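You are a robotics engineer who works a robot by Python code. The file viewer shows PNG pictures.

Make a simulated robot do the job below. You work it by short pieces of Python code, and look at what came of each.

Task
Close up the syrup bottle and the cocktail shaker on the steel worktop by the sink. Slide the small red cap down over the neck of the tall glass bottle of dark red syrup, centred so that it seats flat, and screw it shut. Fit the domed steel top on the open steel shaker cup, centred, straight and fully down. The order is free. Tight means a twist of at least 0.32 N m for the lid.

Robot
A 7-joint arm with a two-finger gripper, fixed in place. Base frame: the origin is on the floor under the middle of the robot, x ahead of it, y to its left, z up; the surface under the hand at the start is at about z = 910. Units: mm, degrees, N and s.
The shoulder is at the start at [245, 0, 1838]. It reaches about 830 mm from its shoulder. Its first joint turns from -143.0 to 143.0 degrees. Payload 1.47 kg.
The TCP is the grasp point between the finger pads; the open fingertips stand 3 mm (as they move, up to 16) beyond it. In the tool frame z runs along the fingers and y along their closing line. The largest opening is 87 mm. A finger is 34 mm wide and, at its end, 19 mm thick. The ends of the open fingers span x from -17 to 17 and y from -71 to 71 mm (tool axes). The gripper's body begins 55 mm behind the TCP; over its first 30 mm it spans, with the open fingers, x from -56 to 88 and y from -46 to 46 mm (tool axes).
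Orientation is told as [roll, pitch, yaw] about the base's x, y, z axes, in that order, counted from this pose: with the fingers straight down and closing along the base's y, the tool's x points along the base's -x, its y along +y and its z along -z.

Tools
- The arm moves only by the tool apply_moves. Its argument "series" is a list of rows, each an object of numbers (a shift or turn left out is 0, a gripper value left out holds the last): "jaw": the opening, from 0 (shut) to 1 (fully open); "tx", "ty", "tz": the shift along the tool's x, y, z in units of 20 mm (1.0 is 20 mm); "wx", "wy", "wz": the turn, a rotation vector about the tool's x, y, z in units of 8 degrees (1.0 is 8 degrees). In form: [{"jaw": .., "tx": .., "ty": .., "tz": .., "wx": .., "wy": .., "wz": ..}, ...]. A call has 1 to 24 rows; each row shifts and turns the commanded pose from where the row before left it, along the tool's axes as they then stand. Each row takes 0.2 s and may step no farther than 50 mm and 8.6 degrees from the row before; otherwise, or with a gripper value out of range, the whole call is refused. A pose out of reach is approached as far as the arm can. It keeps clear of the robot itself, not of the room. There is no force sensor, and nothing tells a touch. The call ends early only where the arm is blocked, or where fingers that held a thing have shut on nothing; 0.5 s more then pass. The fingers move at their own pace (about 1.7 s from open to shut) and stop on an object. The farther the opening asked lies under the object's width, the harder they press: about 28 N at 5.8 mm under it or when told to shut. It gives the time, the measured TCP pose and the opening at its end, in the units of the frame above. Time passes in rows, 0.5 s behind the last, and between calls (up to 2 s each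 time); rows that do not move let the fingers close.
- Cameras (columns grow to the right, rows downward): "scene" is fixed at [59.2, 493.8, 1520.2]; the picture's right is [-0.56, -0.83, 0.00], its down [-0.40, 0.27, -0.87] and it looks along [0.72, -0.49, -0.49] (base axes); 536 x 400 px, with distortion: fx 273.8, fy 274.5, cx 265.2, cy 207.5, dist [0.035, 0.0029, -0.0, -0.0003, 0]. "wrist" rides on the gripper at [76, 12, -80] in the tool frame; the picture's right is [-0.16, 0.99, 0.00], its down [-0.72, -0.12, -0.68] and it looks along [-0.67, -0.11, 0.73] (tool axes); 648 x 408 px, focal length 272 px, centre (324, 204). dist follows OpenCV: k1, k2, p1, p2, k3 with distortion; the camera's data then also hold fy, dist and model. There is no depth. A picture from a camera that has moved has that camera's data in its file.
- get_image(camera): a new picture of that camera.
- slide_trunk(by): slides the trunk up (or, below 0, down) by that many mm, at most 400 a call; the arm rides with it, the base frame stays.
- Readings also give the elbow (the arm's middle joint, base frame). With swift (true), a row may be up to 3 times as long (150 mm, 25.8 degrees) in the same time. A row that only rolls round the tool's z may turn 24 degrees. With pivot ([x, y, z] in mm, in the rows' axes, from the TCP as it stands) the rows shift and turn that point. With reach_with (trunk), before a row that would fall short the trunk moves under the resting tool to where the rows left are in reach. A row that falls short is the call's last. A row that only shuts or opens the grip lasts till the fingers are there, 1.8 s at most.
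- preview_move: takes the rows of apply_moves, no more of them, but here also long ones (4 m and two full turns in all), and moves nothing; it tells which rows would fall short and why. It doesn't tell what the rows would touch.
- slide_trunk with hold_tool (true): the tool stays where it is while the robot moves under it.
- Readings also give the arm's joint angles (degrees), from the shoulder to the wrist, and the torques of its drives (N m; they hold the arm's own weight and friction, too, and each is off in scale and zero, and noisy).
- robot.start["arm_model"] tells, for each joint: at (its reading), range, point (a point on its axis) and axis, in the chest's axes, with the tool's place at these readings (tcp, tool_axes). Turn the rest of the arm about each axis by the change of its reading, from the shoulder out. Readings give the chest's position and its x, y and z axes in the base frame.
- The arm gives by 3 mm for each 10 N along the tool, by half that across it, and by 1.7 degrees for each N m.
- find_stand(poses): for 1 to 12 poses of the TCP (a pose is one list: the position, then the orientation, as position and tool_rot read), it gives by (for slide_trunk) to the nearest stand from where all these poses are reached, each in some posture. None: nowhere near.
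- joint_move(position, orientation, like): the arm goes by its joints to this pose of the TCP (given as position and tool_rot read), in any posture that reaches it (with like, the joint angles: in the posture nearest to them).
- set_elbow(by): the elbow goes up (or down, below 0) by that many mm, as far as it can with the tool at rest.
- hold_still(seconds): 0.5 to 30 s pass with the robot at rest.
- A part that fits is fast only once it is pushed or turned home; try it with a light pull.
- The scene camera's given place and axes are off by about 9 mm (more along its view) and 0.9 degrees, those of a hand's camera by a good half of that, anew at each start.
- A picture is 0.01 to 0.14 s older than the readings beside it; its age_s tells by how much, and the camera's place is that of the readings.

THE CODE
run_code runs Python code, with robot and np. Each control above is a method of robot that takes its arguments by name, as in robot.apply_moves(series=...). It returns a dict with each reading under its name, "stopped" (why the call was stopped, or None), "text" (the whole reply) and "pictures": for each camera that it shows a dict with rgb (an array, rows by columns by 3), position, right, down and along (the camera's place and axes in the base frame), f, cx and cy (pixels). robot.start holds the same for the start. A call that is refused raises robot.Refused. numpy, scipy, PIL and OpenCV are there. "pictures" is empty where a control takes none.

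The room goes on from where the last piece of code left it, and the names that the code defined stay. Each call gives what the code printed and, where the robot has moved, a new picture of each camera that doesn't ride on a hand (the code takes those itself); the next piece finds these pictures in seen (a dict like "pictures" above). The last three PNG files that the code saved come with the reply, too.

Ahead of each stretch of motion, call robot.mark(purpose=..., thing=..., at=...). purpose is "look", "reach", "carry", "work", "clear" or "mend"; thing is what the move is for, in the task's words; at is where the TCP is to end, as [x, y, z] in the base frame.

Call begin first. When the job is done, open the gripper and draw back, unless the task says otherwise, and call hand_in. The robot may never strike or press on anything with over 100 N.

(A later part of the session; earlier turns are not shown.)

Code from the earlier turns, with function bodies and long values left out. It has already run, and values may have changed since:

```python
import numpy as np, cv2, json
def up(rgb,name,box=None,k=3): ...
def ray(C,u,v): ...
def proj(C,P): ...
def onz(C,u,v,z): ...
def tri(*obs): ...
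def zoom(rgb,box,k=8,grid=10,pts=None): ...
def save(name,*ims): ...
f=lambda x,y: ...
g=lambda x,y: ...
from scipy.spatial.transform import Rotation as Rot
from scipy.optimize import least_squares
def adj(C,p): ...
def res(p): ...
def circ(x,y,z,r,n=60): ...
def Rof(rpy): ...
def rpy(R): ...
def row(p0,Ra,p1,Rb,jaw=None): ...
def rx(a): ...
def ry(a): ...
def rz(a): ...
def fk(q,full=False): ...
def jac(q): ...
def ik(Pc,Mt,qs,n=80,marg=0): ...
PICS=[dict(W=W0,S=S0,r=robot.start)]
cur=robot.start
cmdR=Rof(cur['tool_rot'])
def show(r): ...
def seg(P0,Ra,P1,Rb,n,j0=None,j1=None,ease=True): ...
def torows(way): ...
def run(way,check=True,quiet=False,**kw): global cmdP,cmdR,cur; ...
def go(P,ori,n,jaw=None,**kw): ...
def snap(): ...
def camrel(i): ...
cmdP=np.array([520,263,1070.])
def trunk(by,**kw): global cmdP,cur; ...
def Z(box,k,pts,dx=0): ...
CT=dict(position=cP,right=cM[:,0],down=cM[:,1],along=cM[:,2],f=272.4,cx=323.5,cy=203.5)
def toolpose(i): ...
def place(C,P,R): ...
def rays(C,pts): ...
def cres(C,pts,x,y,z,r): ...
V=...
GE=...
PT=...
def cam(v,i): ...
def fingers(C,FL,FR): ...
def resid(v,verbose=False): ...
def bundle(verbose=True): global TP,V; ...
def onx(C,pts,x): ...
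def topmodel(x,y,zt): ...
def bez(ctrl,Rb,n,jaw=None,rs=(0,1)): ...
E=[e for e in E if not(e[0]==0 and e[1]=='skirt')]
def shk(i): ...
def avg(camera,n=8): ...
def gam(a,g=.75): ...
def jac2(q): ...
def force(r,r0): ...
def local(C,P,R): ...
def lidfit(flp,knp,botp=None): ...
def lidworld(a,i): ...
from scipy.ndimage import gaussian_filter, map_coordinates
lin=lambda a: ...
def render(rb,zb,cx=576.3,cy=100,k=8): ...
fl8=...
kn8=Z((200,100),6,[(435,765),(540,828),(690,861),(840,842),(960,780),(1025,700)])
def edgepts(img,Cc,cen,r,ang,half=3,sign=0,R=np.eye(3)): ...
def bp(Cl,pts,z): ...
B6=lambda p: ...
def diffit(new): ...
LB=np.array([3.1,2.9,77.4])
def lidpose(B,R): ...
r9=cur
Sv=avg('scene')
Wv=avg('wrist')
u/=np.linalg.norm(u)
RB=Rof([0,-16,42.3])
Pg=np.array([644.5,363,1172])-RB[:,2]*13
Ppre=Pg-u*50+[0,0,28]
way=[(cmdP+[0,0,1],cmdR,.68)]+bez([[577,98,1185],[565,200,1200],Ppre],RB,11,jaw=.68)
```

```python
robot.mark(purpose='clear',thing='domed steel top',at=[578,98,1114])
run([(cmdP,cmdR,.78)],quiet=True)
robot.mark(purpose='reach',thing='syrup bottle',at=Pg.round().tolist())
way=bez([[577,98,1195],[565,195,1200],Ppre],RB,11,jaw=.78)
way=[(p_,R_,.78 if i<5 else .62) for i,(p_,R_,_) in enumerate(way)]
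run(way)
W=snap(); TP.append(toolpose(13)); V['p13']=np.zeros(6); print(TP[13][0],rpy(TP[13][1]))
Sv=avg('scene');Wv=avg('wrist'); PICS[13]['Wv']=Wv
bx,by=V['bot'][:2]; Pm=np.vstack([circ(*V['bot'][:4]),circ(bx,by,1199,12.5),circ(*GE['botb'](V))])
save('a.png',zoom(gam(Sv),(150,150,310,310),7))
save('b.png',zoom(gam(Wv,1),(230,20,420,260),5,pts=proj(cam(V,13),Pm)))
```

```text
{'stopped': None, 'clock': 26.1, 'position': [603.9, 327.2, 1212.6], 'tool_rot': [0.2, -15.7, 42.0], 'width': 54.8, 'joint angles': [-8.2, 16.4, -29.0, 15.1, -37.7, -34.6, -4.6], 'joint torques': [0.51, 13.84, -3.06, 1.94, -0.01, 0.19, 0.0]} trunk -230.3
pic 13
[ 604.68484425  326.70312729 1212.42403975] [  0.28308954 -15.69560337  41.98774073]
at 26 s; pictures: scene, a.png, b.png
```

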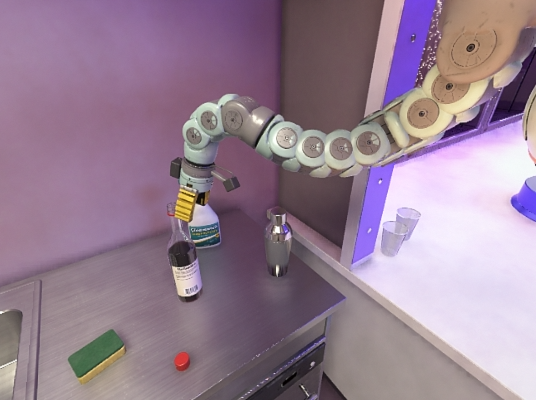

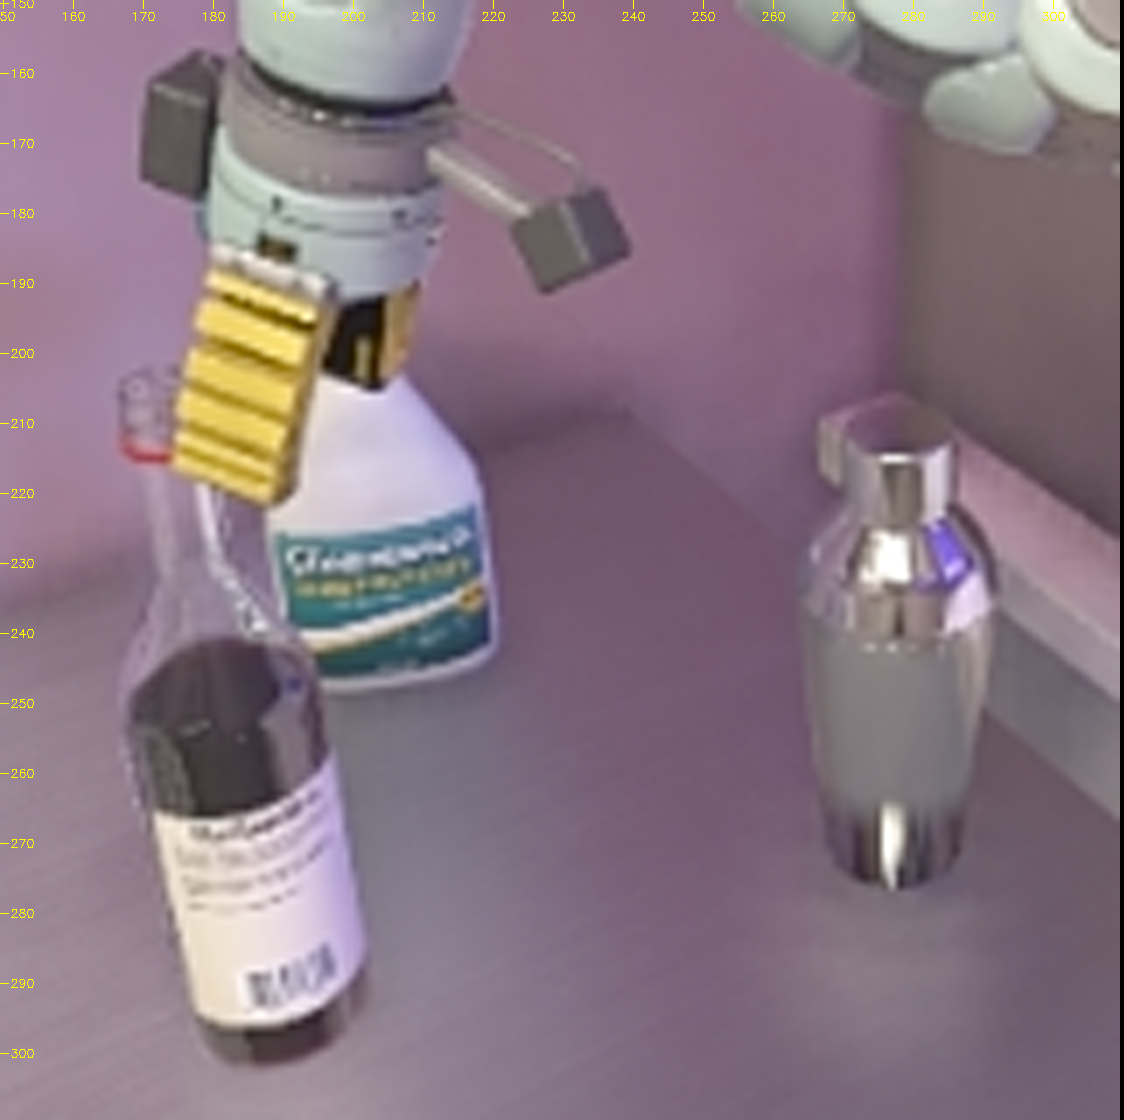

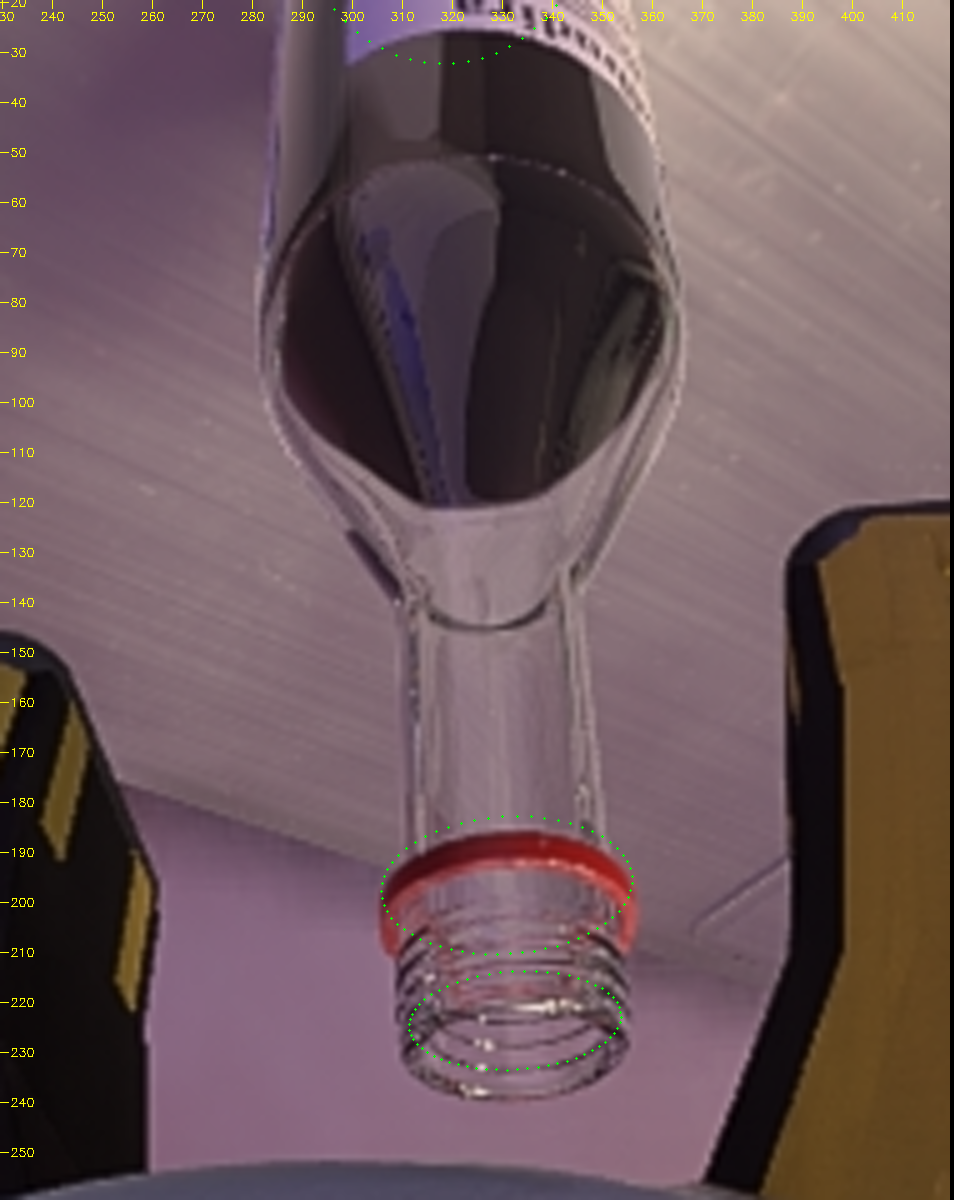

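```python
save('a.png',zoom(gam(Wv,.9),(295,170,370,250),14,5))
def red(a): a=np.array(a,float); return a[...,0]-a[...,1]
```

```text
at 26 s; pictures: a.png
```

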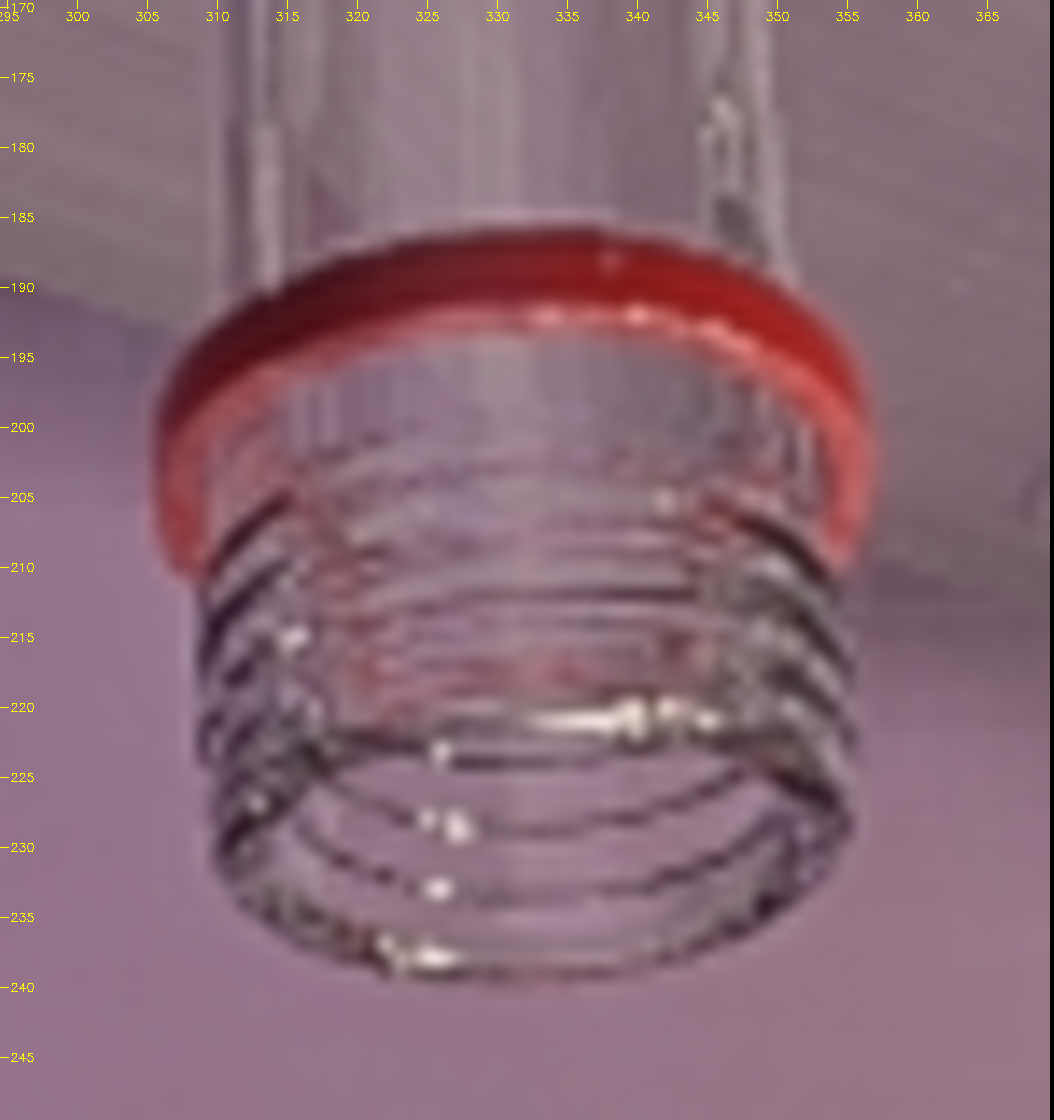

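```python
Bz=lambda p:Z((295,170),14,p)
V['nk']=np.array([4.,22,12.8]); GE['ringt']=lambda v:(*v['bot'][:2],v['bot'][2]+v['nk'][0],v['bot'][3]); GE['mouth']=lambda v:(*v['bot'][:2],v['bot'][2]+v['nk'][1],v['nk'][2])
E+=[(13,'ring',Bz([(165,385),(215,325),(310,272),(420,239),(550,226),(680,243),(785,288),(850,355)])),
    (13,'ringt',Bz([(155,500),(172,565),(200,410),(300,350),(430,312),(550,300),(680,312),(800,365),(877,465),(862,545)])),
    (13,'mouth',Bz([(212,860),(255,915),(350,958),(520,982),(660,965),(780,912),(853,825),(530,712)])),
    ('S','ring',Z((155,195),8,[(100,152),(120,166),(150,169),(180,162),(203,143)]))]
PT=[p_ for p_ in PT if p_[1]!='ringc']
bundle(False); C=adj(CT,V['wc']); print(C['position'])
for i,n,pts in E:
    if n in('ring','ringt','mouth','botb'): print(i,n,cres(cam(V,i),pts,*GE[n](V)).round(1))
```

```text
wc [ 3.48  9.11 -0.86  0.2  -0.43 -0.21] +- [0.4 2.2 1.7 0.1 0.1 0. ]
sc [  1.82   2.67 -11.97  -0.8    0.03   0.41] +- [3.1 3.6 2.3 0.3 0.2 0.2]
zt [909.62] +- [3.1]
top [536.52 272.76 995.07  43.52  22.1  997.6 ] +- [1.  0.6 2.8 0.2 0.2 2.9]
cup [ 576.09   99.15 1051.4    41.72   29.75] +- [1.2 0.7 2.7 0.2 0.5]
cap [459.1  448.53  19.22  15.62] +- [1.  1.  1.3 0.2]
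corner [377.64   0.44] +- [1.3 1.1]
bot [ 643.79  362.28 1185.53   15.93   34.13] +- [1.5 1.  2.5 0.2 1.1]
fx [16.73] +- [1.]
s1 [ 477.91 -205.15 1004.47] +- [2.9 5.7 6.4]
s2 [ 479.12 -206.61 1180.53] +- [4.  8.8 5.9]
sill [ 997.31 -151.11  844.35] +- [12.4  8.3 12.3]
p0 [ 0.15 -0.07  0.14  0.01 -0.04 -0.04] +- [0.3 0.4 0.3 0.1 0.1 0.1]
p1 [-0.05 -0.1   0.13 -0.03 -0.   -0.  ] +- [0.3 0.3 0.3 0.1 0.1 0.1]
p2 [ 0.12 -0.13  0.09 -0.04 -0.02 -0.  ] +- [0.3 0.3 0.3 0.1 0.1 0.1]
p3 [-0.15  0.36  0.07 -0.    0.    0.  ] +- [0.3 0.3 0.3 0.1 0.1 0.1]
p5 [ 0.12  0.   -0.21  0.    0.01  0.01] +- [0.3 0.3 0.4 0.1 0.1 0.1]
fl [9.84] +- [1.8]
p13 [-0.18 -0.01 -0.24 -0.01  0.    0.  ] +- [0.3 0.3 0.4 0.1 0.1 0.1]
nk [ 3.72 20.6  13.14] +- [0.2 0.4 0.3]
[ 69.43304518  14.88396701 -86.42563683]
1 ring [-0.1 -0.2 -0.1  0.1  0.3  0.2 -0.1 -0.1]
1 botb [ 0.2 -0.2 -0.  -0.1  0.1]
13 ring [ 0.  -0.  -0.1 -0.1  0.1  0.  -0.2 -0.3]
13 ringt [-0.1 -0.1  0.1 -0.1 -0.   0.1  0.3 -0.2  0.1  0.6]
13 mouth [ 0.7 -0.1 -0.3  0.   0.1 -0.4  0.1 -0.7]
S ring [-0.2  0.1  0.3  0.4 -0.1]
at 26 s; pictures: none, as the robot has not moved
```

```python
Pg=np.array([643.8,362.3,1177])-RB[:,2]*10
robot.mark(purpose='reach',thing='syrup bottle',at=Pg.round().tolist())
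way=seg(cmdP,cmdR,Pg,RB,5,j1=.55); way.append((Pg,RB,.16))
run(way); r14=cur
W=snap(); TP.append(toolpose(14)); print(cmdP,TP[14][0],rpy(TP[14][1]))
def neck(x,y,dz=0): return np.vstack([circ(x,y,V['bot'][2]+dz,15.9),circ(x,y,V['bot'][2]+20.6+dz,13.1)])
save('b.png',zoom(gam(W['rgb'],.8),(160,20,500,270),4,20,pts=proj(cam(V,14),neck(643.8,362.3))))
save('a.png',zoom(gam(PICS[14]['S']['rgb']),(140,150,240,310),7))
```

```text
{'stopped': None, 'clock': 28.5, 'position': [643.8, 361.6, 1187.6], 'tool_rot': [-0.2, -16.0, 42.2], 'width': 19.4, 'joint angles': [-14.7, 24.9, -18.8, 4.2, -11.8, -26.3, 8.5], 'joint torques': [0.11, 13.07, -1.54, 0.56, 0.17, -0.51, 0.02]} trunk -230.3
pic 14
[ 641.76130041  360.4449261  1186.61261696] [ 643.62460221  360.63789137 1187.12239441] [ -0.15005721 -16.02686535  42.13694947]
at 29 s; pictures: scene, b.png, a.png
```

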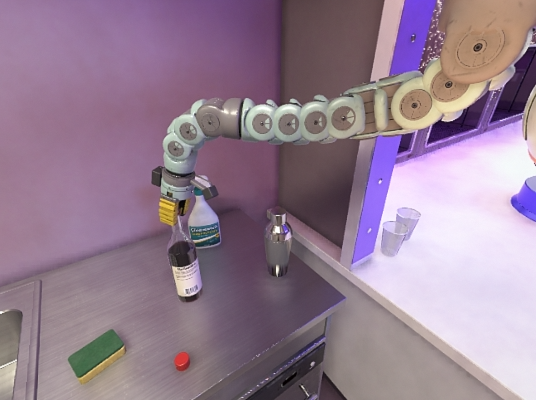

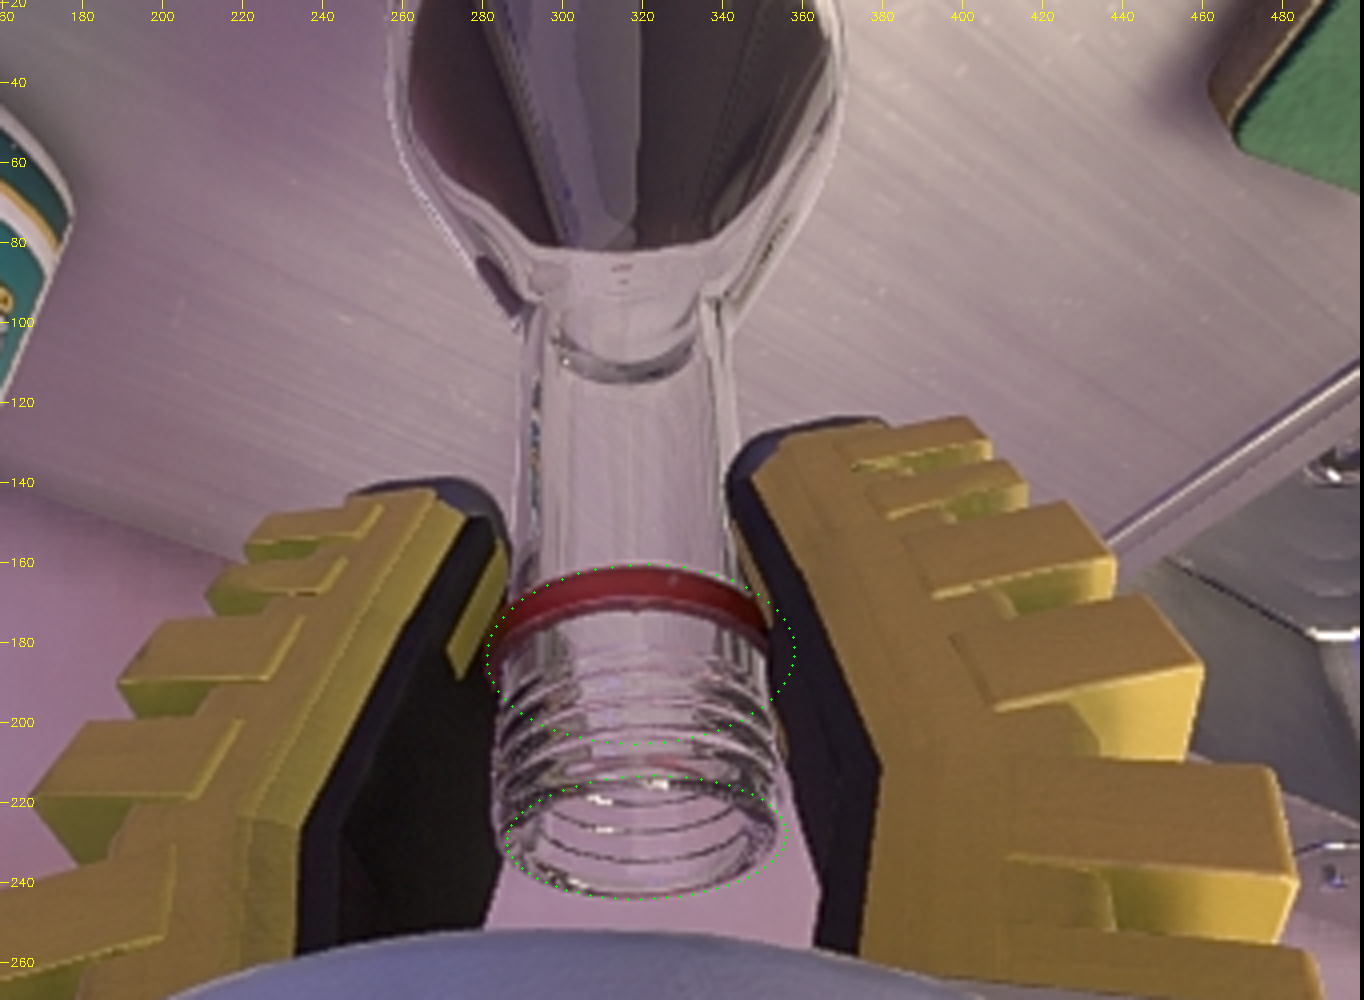

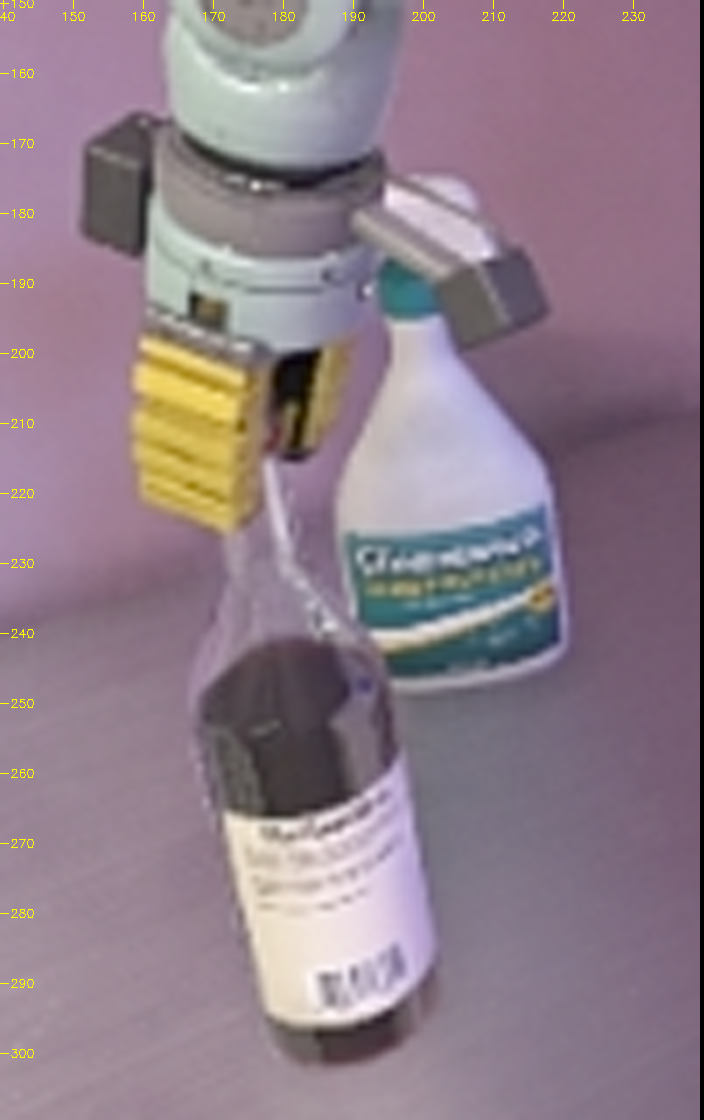

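```python
Bq=lambda p:Z((160,20),4,p)
print(onx(C,Bq([(488,520),(425,612),(340,830),(465,516),(470,482)]),14.5),onx(C,Bq([(727,490),(775,580),(845,770),(752,480),(760,436)]),14.5))
robot.mark(purpose='carry',thing='syrup bottle',at=(Pg-u*44).round().tolist())
run([(cmdP,cmdR,0.)]+seg(cmdP,cmdR,cmdP+[0,0,13],cmdR,4))
W=snap(); TP.append(toolpose(15)); print(cmdP,TP[15][0],rpy(TP[15][1]),force(cur,r14))
d=TP[15][0]-TP[14][0]
save('b.png',zoom(gam(W['rgb'],.8),(220,20,420,270),4,20,pts=proj(cam(V,15),neck(643.8+d[0],362.3+d[1],d[2]))),zoom(gam(PICS[15]['S']['rgb']),(140,150,240,310),7))
```

```text
[[ 14.5 -12.1   9. ]
 [ 14.5 -16.2  -5.8]
 [ 14.5 -18.1 -32.4]
 [ 14.5 -14.7  10.4]
 [ 14.5 -15.2  17.4]] [[ 14.5  12.1   8.4]
 [ 14.5  15.6  -7.8]
 [ 14.5  18.9 -31.8]
 [ 14.5  14.6   9.6]
 [ 14.5  15.9  18.4]]
{'stopped': None, 'clock': 30.2, 'position': [640.4, 360.5, 1195.5], 'tool_rot': [0.0, -15.6, 42.1], 'width': 15.9, 'joint angles': [-14.0, 25.0, -19.4, 4.9, -11.8, -27.3, 8.5], 'joint torques': [0.42, 48.21, -1.59, 13.61, -0.21, 4.02, 0.01]} trunk -230.3
pic 15
[ 641.76130041  360.4449261  1199.61261696] [ 640.41512951  360.3517077  1195.33033834] [  0.03670594 -15.63273652  42.08177085] (array([ 21.7 ,  26.81, -21.7 ,  -4.77,   4.28,  -0.28]), array([  2.2 , -12.77,  -2.17,   2.19,  -0.18,  -0.22,  -0.07]))
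at 30 s; pictures: scene, b.png
```

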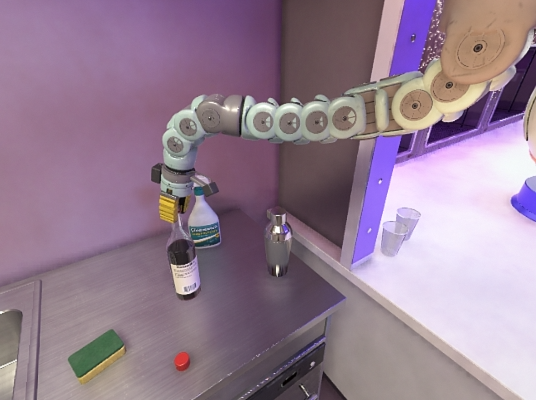

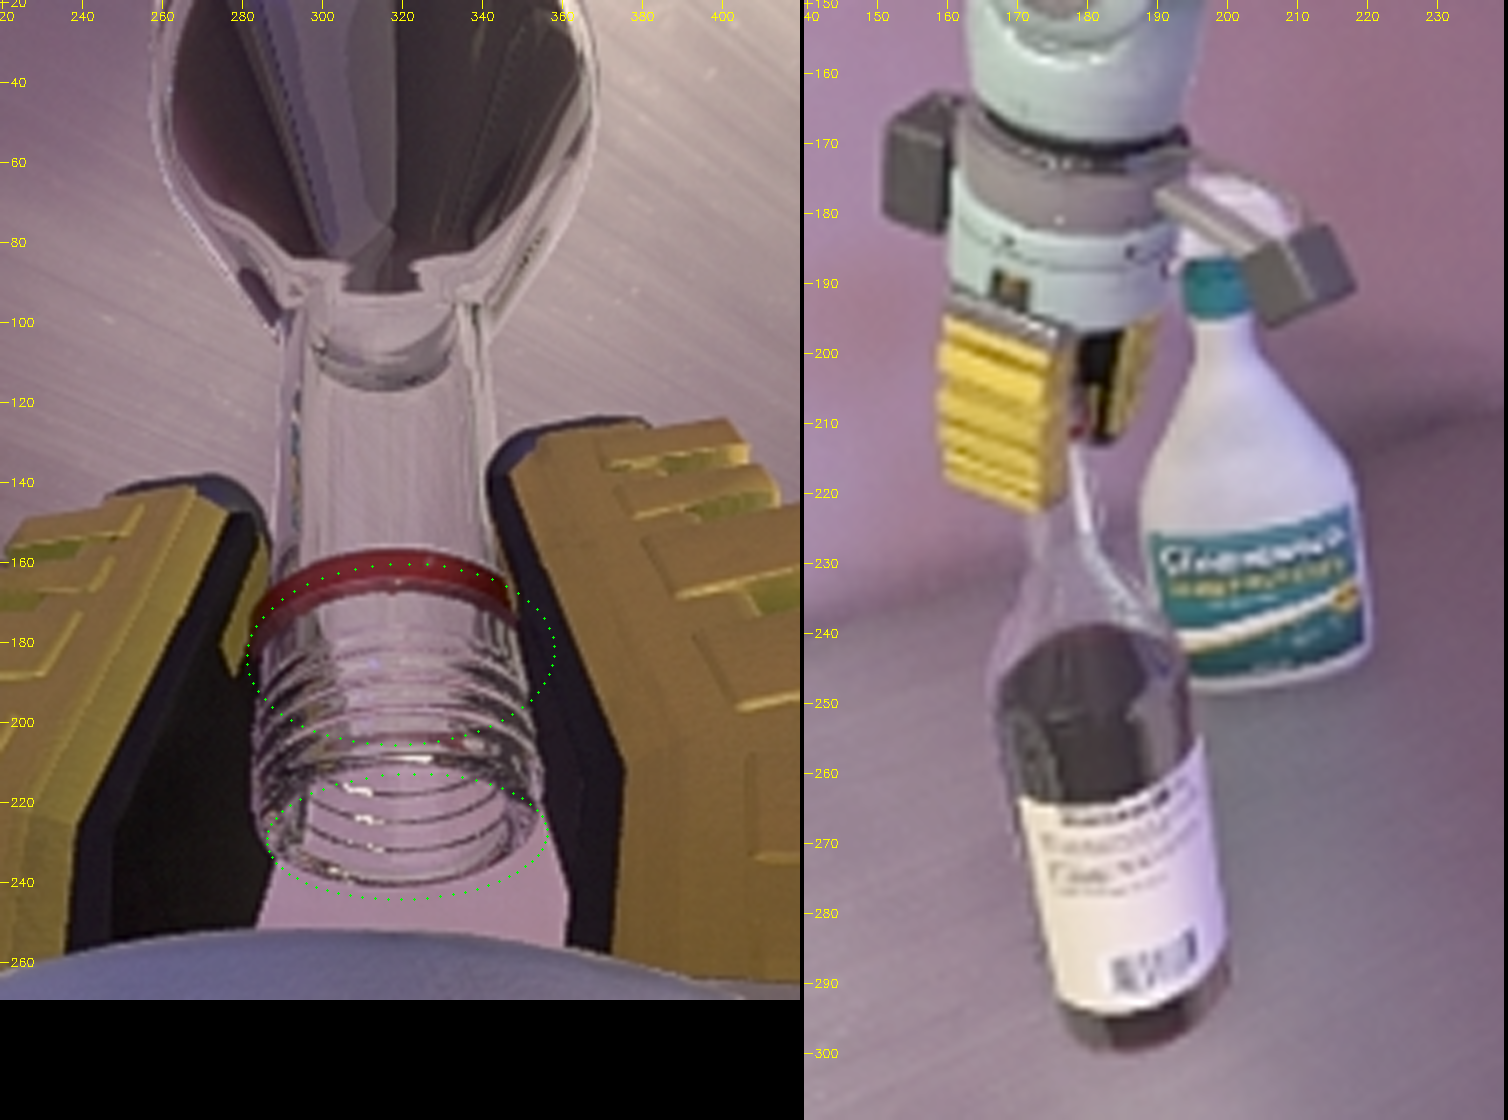

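```python
RB2=Rof([0,-14.5,42.3]); Pd=Pg-u*41
run(bez([Pd+[0,0,14],Pd+[0,0,14],Pd+[0,0,1.5]],RB2,12,rs=(0,.6)))
W=snap(); TP.append(toolpose(16)); print(cmdP,TP[16][0],rpy(TP[16][1]))
d=TP[16][0]-TP[14][0]; bx,by=643.8+d[0],362.3+d[1]; print(bx,by)
save('b.png',zoom(gam(W['rgb'],.8),(220,20,420,270),4,20,pts=proj(cam(V,16),neck(bx,by))),zoom(gam(PICS[16]['S']['rgb']),(150,150,250,310),7,pts=proj(cam(V,'S'),np.vstack([circ(bx,by,911.6,35),circ(bx,by,1075,35)]))))
save('a.png',zoom(gam(PICS[13]['S']['rgb']),(150,190,250,310),7,pts=proj(cam(V,'S'),np.vstack([circ(643.8,362.3,911.6,35),circ(643.8,362.3,1075,35)]))))
```

```text
{'stopped': None, 'clock': 32.8, 'position': [610.6, 333.5, 1189.5], 'tool_rot': [0.1, -14.7, 42.0], 'width': 15.6, 'joint angles': [-5.2, 18.1, -28.0, 11.4, -31.5, -32.0, 1.2], 'joint torques': [0.04, 28.53, -4.91, 10.14, -0.04, 2.41, 0.04]} trunk -230.1
pic 16
[ 611.4168845   332.87290364 1188.11261696] [ 611.21506955  333.21230889 1189.72214313] [  0.15770398 -14.63754752  41.95925864]
611.390467347692 334.8744175171268
at 33 s; pictures: scene, b.png, a.png
```

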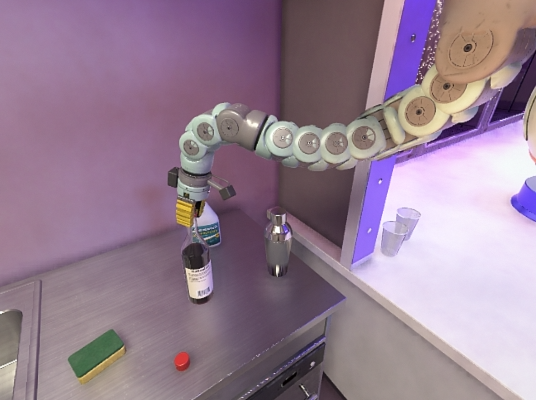

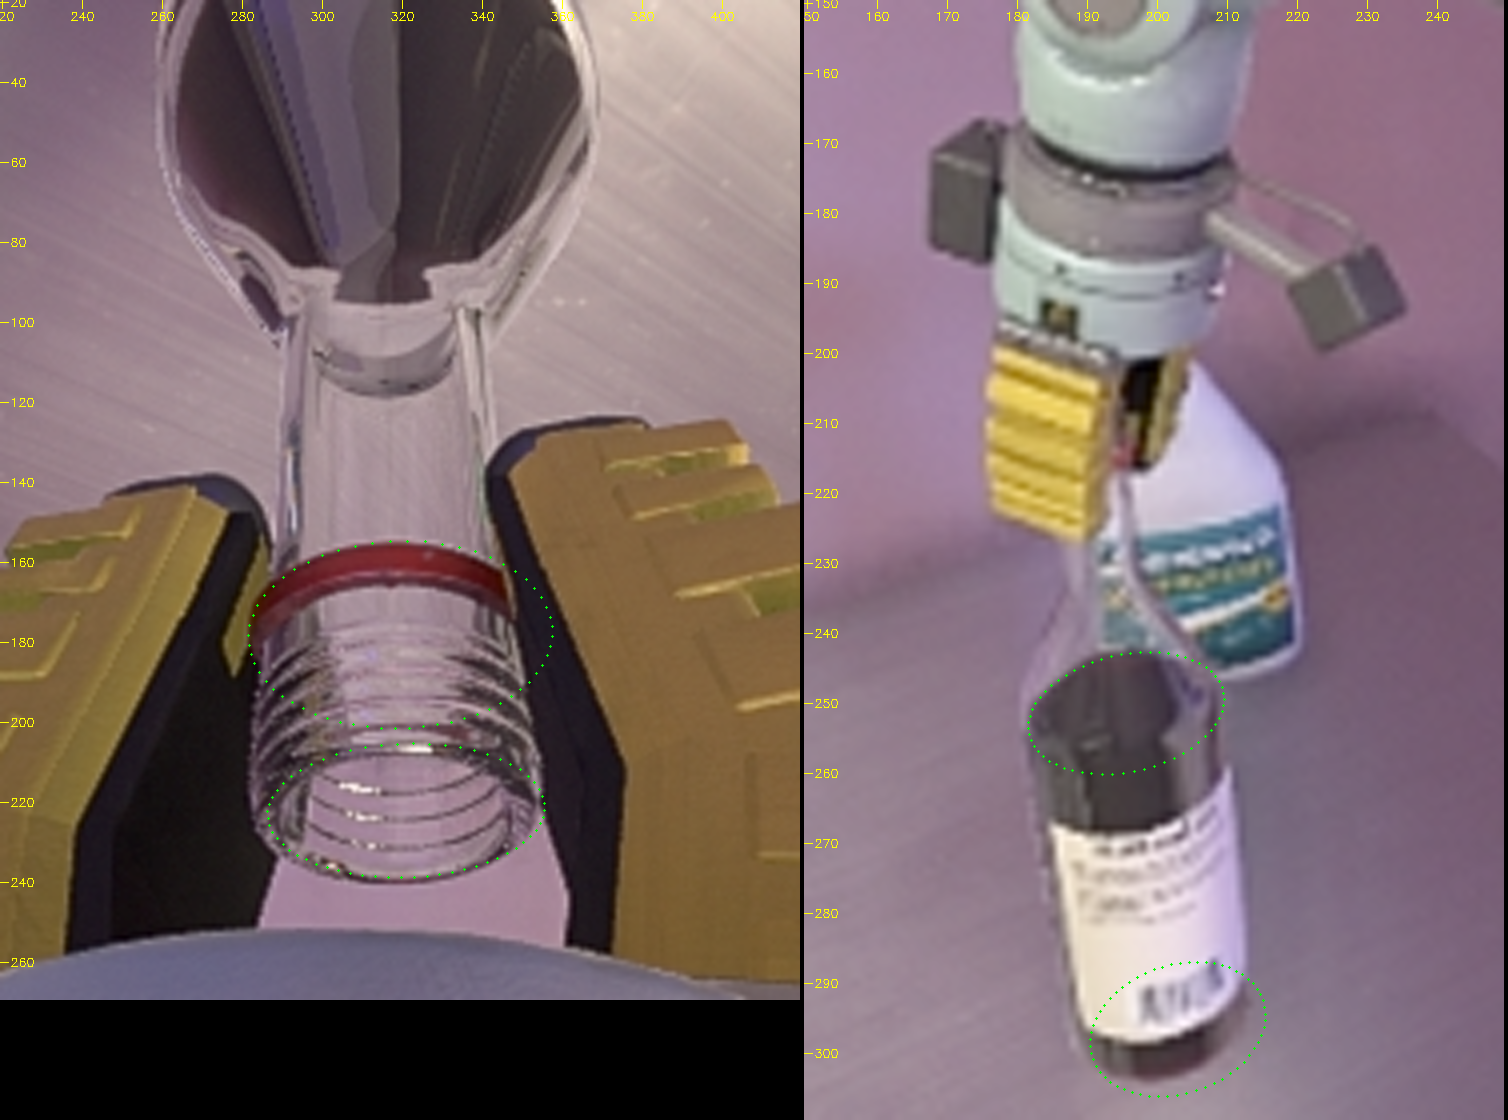

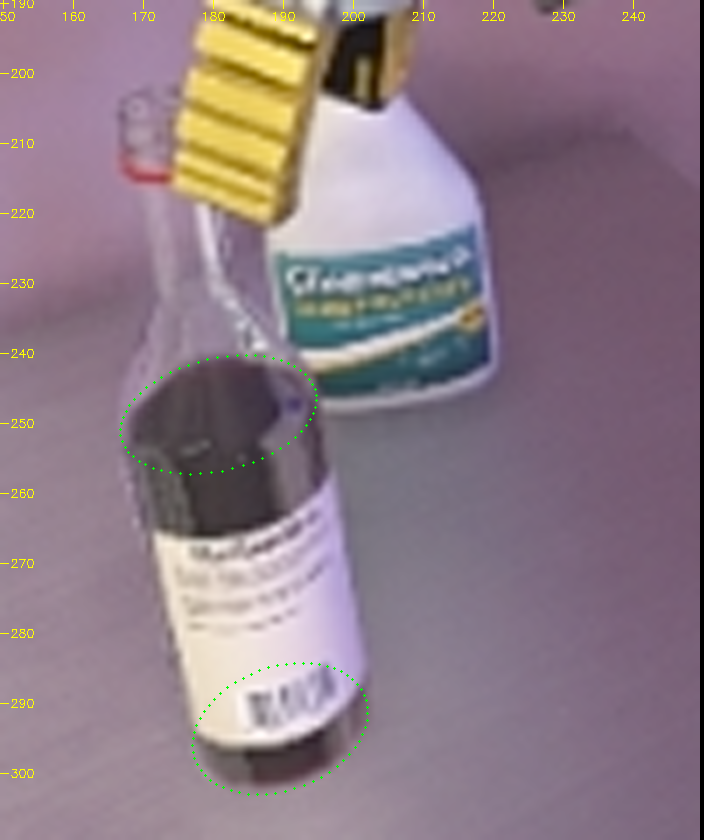

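```python
def cylfit(imgA,CA,posA,imgB,CB,posB,z0,z1,r=35.2,span=60,fitrot=True):
    a0=np.arctan2(CA['position'][1]-posA[1],CA['position'][0]-posA[0]); tt,zz=np.meshgrid(a0+np.radians(np.linspace(-span,span,50)),np.linspace(z0,z1,90)); tt=tt.ravel();zz=zz.ravel()
    def smp(img,Cc,P): uv=proj(Cc,P); return map_coordinates(img,[uv[:,1],uv[:,0]],order=1)
    A=gaussian_filter(np.array(imgA,float).mean(2),.6);B=gaussian_filter(np.array(imgB,float).mean(2),.6)
    a=smp(A,CA,np.c_[posA[0]+r*np.cos(tt),posA[1]+r*np.sin(tt),zz])
    def f(p):
        k=(1180-zz)/270; b=smp(B,CB,np.c_[posB[0]+k*p[0]+r*np.cos(tt+np.radians(p[2])),posB[1]+k*p[1]+r*np.sin(tt+np.radians(p[2])),zz+.5+(r*np.cos(tt)*p[0]+r*np.sin(tt)*p[1])/270]); return (b-b.mean())/b.std()-(a-a.mean())/a.std()
    s=least_squares(f,[3,3,.5],diff_step=1e-2); return s.x.round(1),round(s.cost/len(a),3)
Sc=cam(V,'S'); Sv=avg('scene')
print(cylfit(PICS[13]['S']['rgb'],Sc,(643.8,362.3),Sv,Sc,(bx,by),915,1060))
print(cylfit(PICS[13]['S']['rgb'],Sc,(643.8,362.3),PICS[14]['S']['rgb'],Sc,(643.8,362.3),915,1060))
for r in (496,500,503,506,509):
    xy=np.array([245,0,0])+u*r
    print(r,[robot.preview_move(series=torows([(xy+[0,0,z],Rof([0,0,42]),None)]))['text'][:130] for z in (1205,1240)])
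```

```text
(array([8.3, 4. , 0.6]), np.float64(0.008))
(array([-0.7, -0.1, -0.1]), np.float64(0.002))
496 ['every row is in reach', 'every row is in reach']
500 ['every row is in reach', 'every row is in reach']
503 ['every row is in reach', 'every row is in reach']
506 ['every row is in reach', 'every row is in reach']
509 ['every row is in reach', 'every row is in reach']
at 33 s; pictures: scene
```

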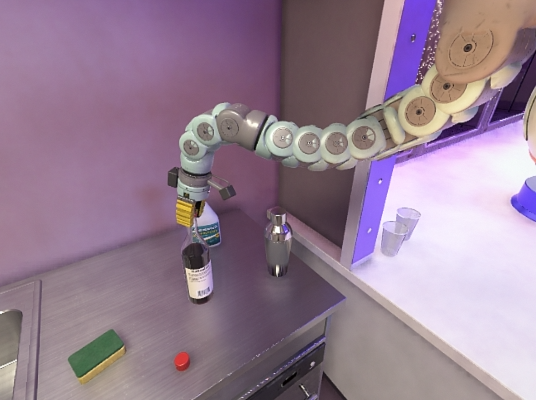

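```python
RB3=Rof([0,-12,42.3]); Pd=cmdP+u*.4+[0,0,-1]
robot.mark(purpose='mend',thing='syrup bottle',at=Pd.round().tolist())
P1=cmdP+[0,0,11]
run(seg(cmdP,cmdR,P1,cmdR,3)+seg(P1,cmdR,Pd+[0,0,12],RB3,3))
W=snap(); TP.append(toolpose(17)); print(cmdP,TP[17][0],rpy(TP[17][1]))
d=TP[17][0]-TP[16][0]; Sv=avg('scene')
Sd=dict(Sc); Sd['position']=Sc['position']-[0,0,d[2]]
print(d,cylfit(PICS[13]['S']['rgb'],Sc,(643.8,362.3),Sv,Sd,(bx+d[0],by+d[1]),915,1060))
save('b.png',zoom(gam(W['rgb'],.8),(220,20,420,270),4,20,pts=proj(cam(V,17),neck(bx+d[0],by+d[1],d[2]))),zoom(gam(Sv),(150,150,250,310),7,pts=proj(Sc,np.vstack([circ(bx,by,911.6,35),circ(bx,by,1075,35)])+d)))
```

```text
{'stopped': None, 'clock': 34.6, 'position': [611.7, 331.9, 1197.6], 'tool_rot': [0.4, -12.0, 41.9], 'width': 14.8, 'joint angles': [-4.6, 20.1, -27.4, 10.0, -26.0, -32.5, 4.2], 'joint torques': [0.45, 37.35, -5.23, 13.77, -0.06, 2.73, 0.05]} trunk -231.1
pic 17
[ 611.71292758  333.14189898 1199.11261696] [ 611.47859398  332.01794341 1198.03542964] [  0.4565356  -12.042386    41.99956331]
[ 0.26352443 -1.19436548  8.31328651] (array([2.3, 4.4, 0.3]), np.float64(0.006))
at 35 s; pictures: scene, b.png
```

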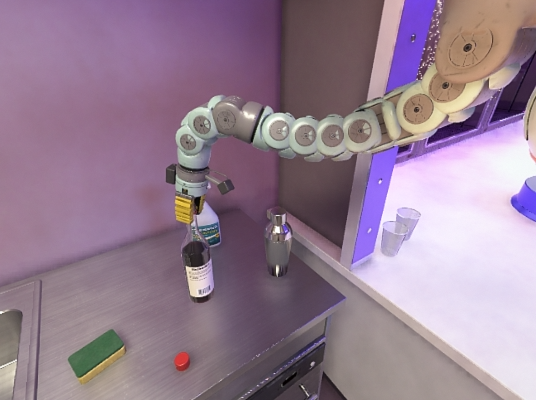

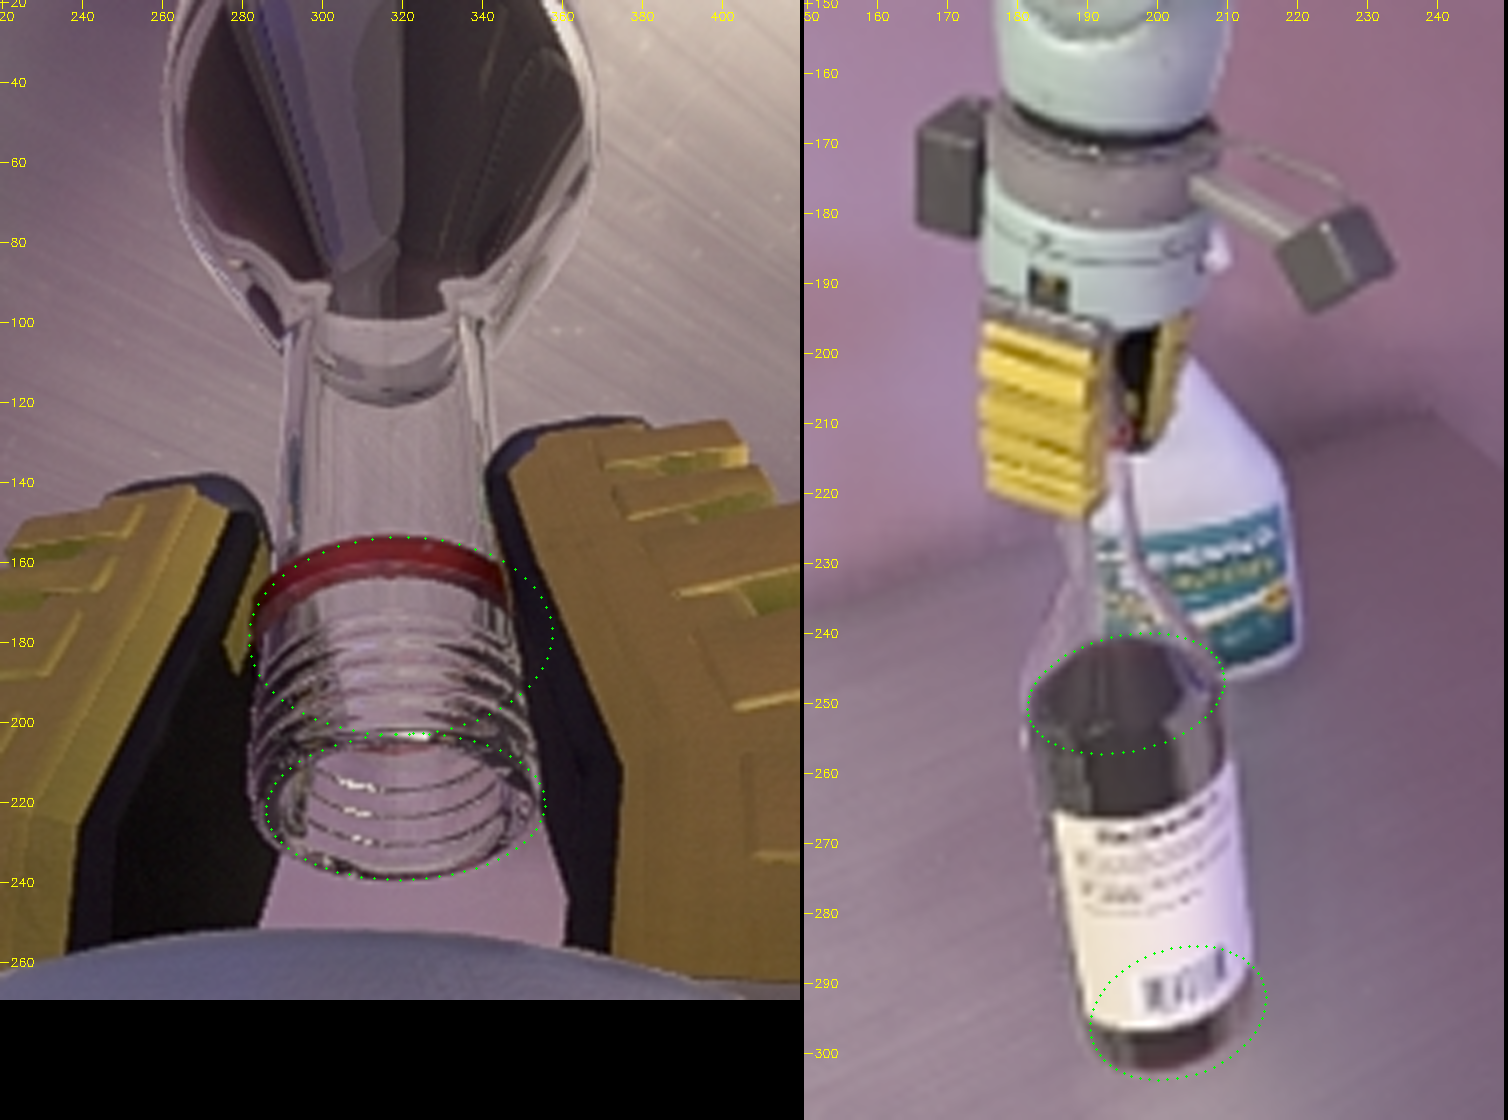

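```python
P1=cmdP-u*3+[0,0,-9]; P2=P1+[2,3.6,-2.5]; RB4=Rof([0,-11.2,42.3])
robot.mark(purpose='carry',thing='syrup bottle',at=P2.round().tolist())
run(seg(cmdP,cmdR,P1,cmdR,4)+seg(P1,cmdR,P2,RB4,2))
robot.mark(purpose='clear',thing='syrup bottle',at=P2.round().tolist())
run([(cmdP,cmdR,.6)])
W=snap(); TP.append(toolpose(18)); print(cmdP,TP[18][0],rpy(TP[18][1]))
Wv=avg('wrist');Sv=avg('scene');PICS[18]['Wv']=Wv;PICS[18]['Sv']=Sv
bx,by=611.7,336.1
save('b.png',zoom(gam(Wv,.8),(265,135,375,255),9,10,pts=proj(cam(V,18),neck(bx,by))),zoom(gam(Sv),(160,150,240,310),6,pts=proj(Sc,np.vstack([circ(bx,by,911.6,35),circ(bx,by,1075,35)]))))
print(cylfit(PICS[13]['S']['rgb'],Sc,(643.8,362.3),Sv,Sc,(bx,by),915,1060))
```

```text
{'stopped': None, 'clock': 36.2, 'position': [611.1, 335.2, 1189.2], 'tool_rot': [0.0, -11.1, 42.1], 'width': 14.8, 'joint angles': [-5.8, 20.6, -26.3, 9.0, -24.2, -31.8, 5.5], 'joint torques': [0.1, 23.23, -3.9, 7.35, 0.0, 1.19, 0.06]} trunk -231.0
{'stopped': None, 'clock': 37.4, 'position': [611.5, 335.4, 1188.3], 'tool_rot': [0.0, -11.1, 42.1], 'width': 53.7, 'joint angles': [-6.0, 20.7, -26.0, 8.8, -23.7, -31.6, 5.7], 'joint torques': [0.19, 14.92, -2.2, 2.42, -0.04, 0.1, 0.07]} trunk -228.2
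pic 18
[ 611.49260446  334.72443392 1187.61261696] [ 610.91757319  334.72911702 1187.44642743] [  0.00089803 -11.15428192  42.13992044]
(array([2.4, 0. , 0.8]), np.float64(0.008))
at 37 s; pictures: scene, b.png
```

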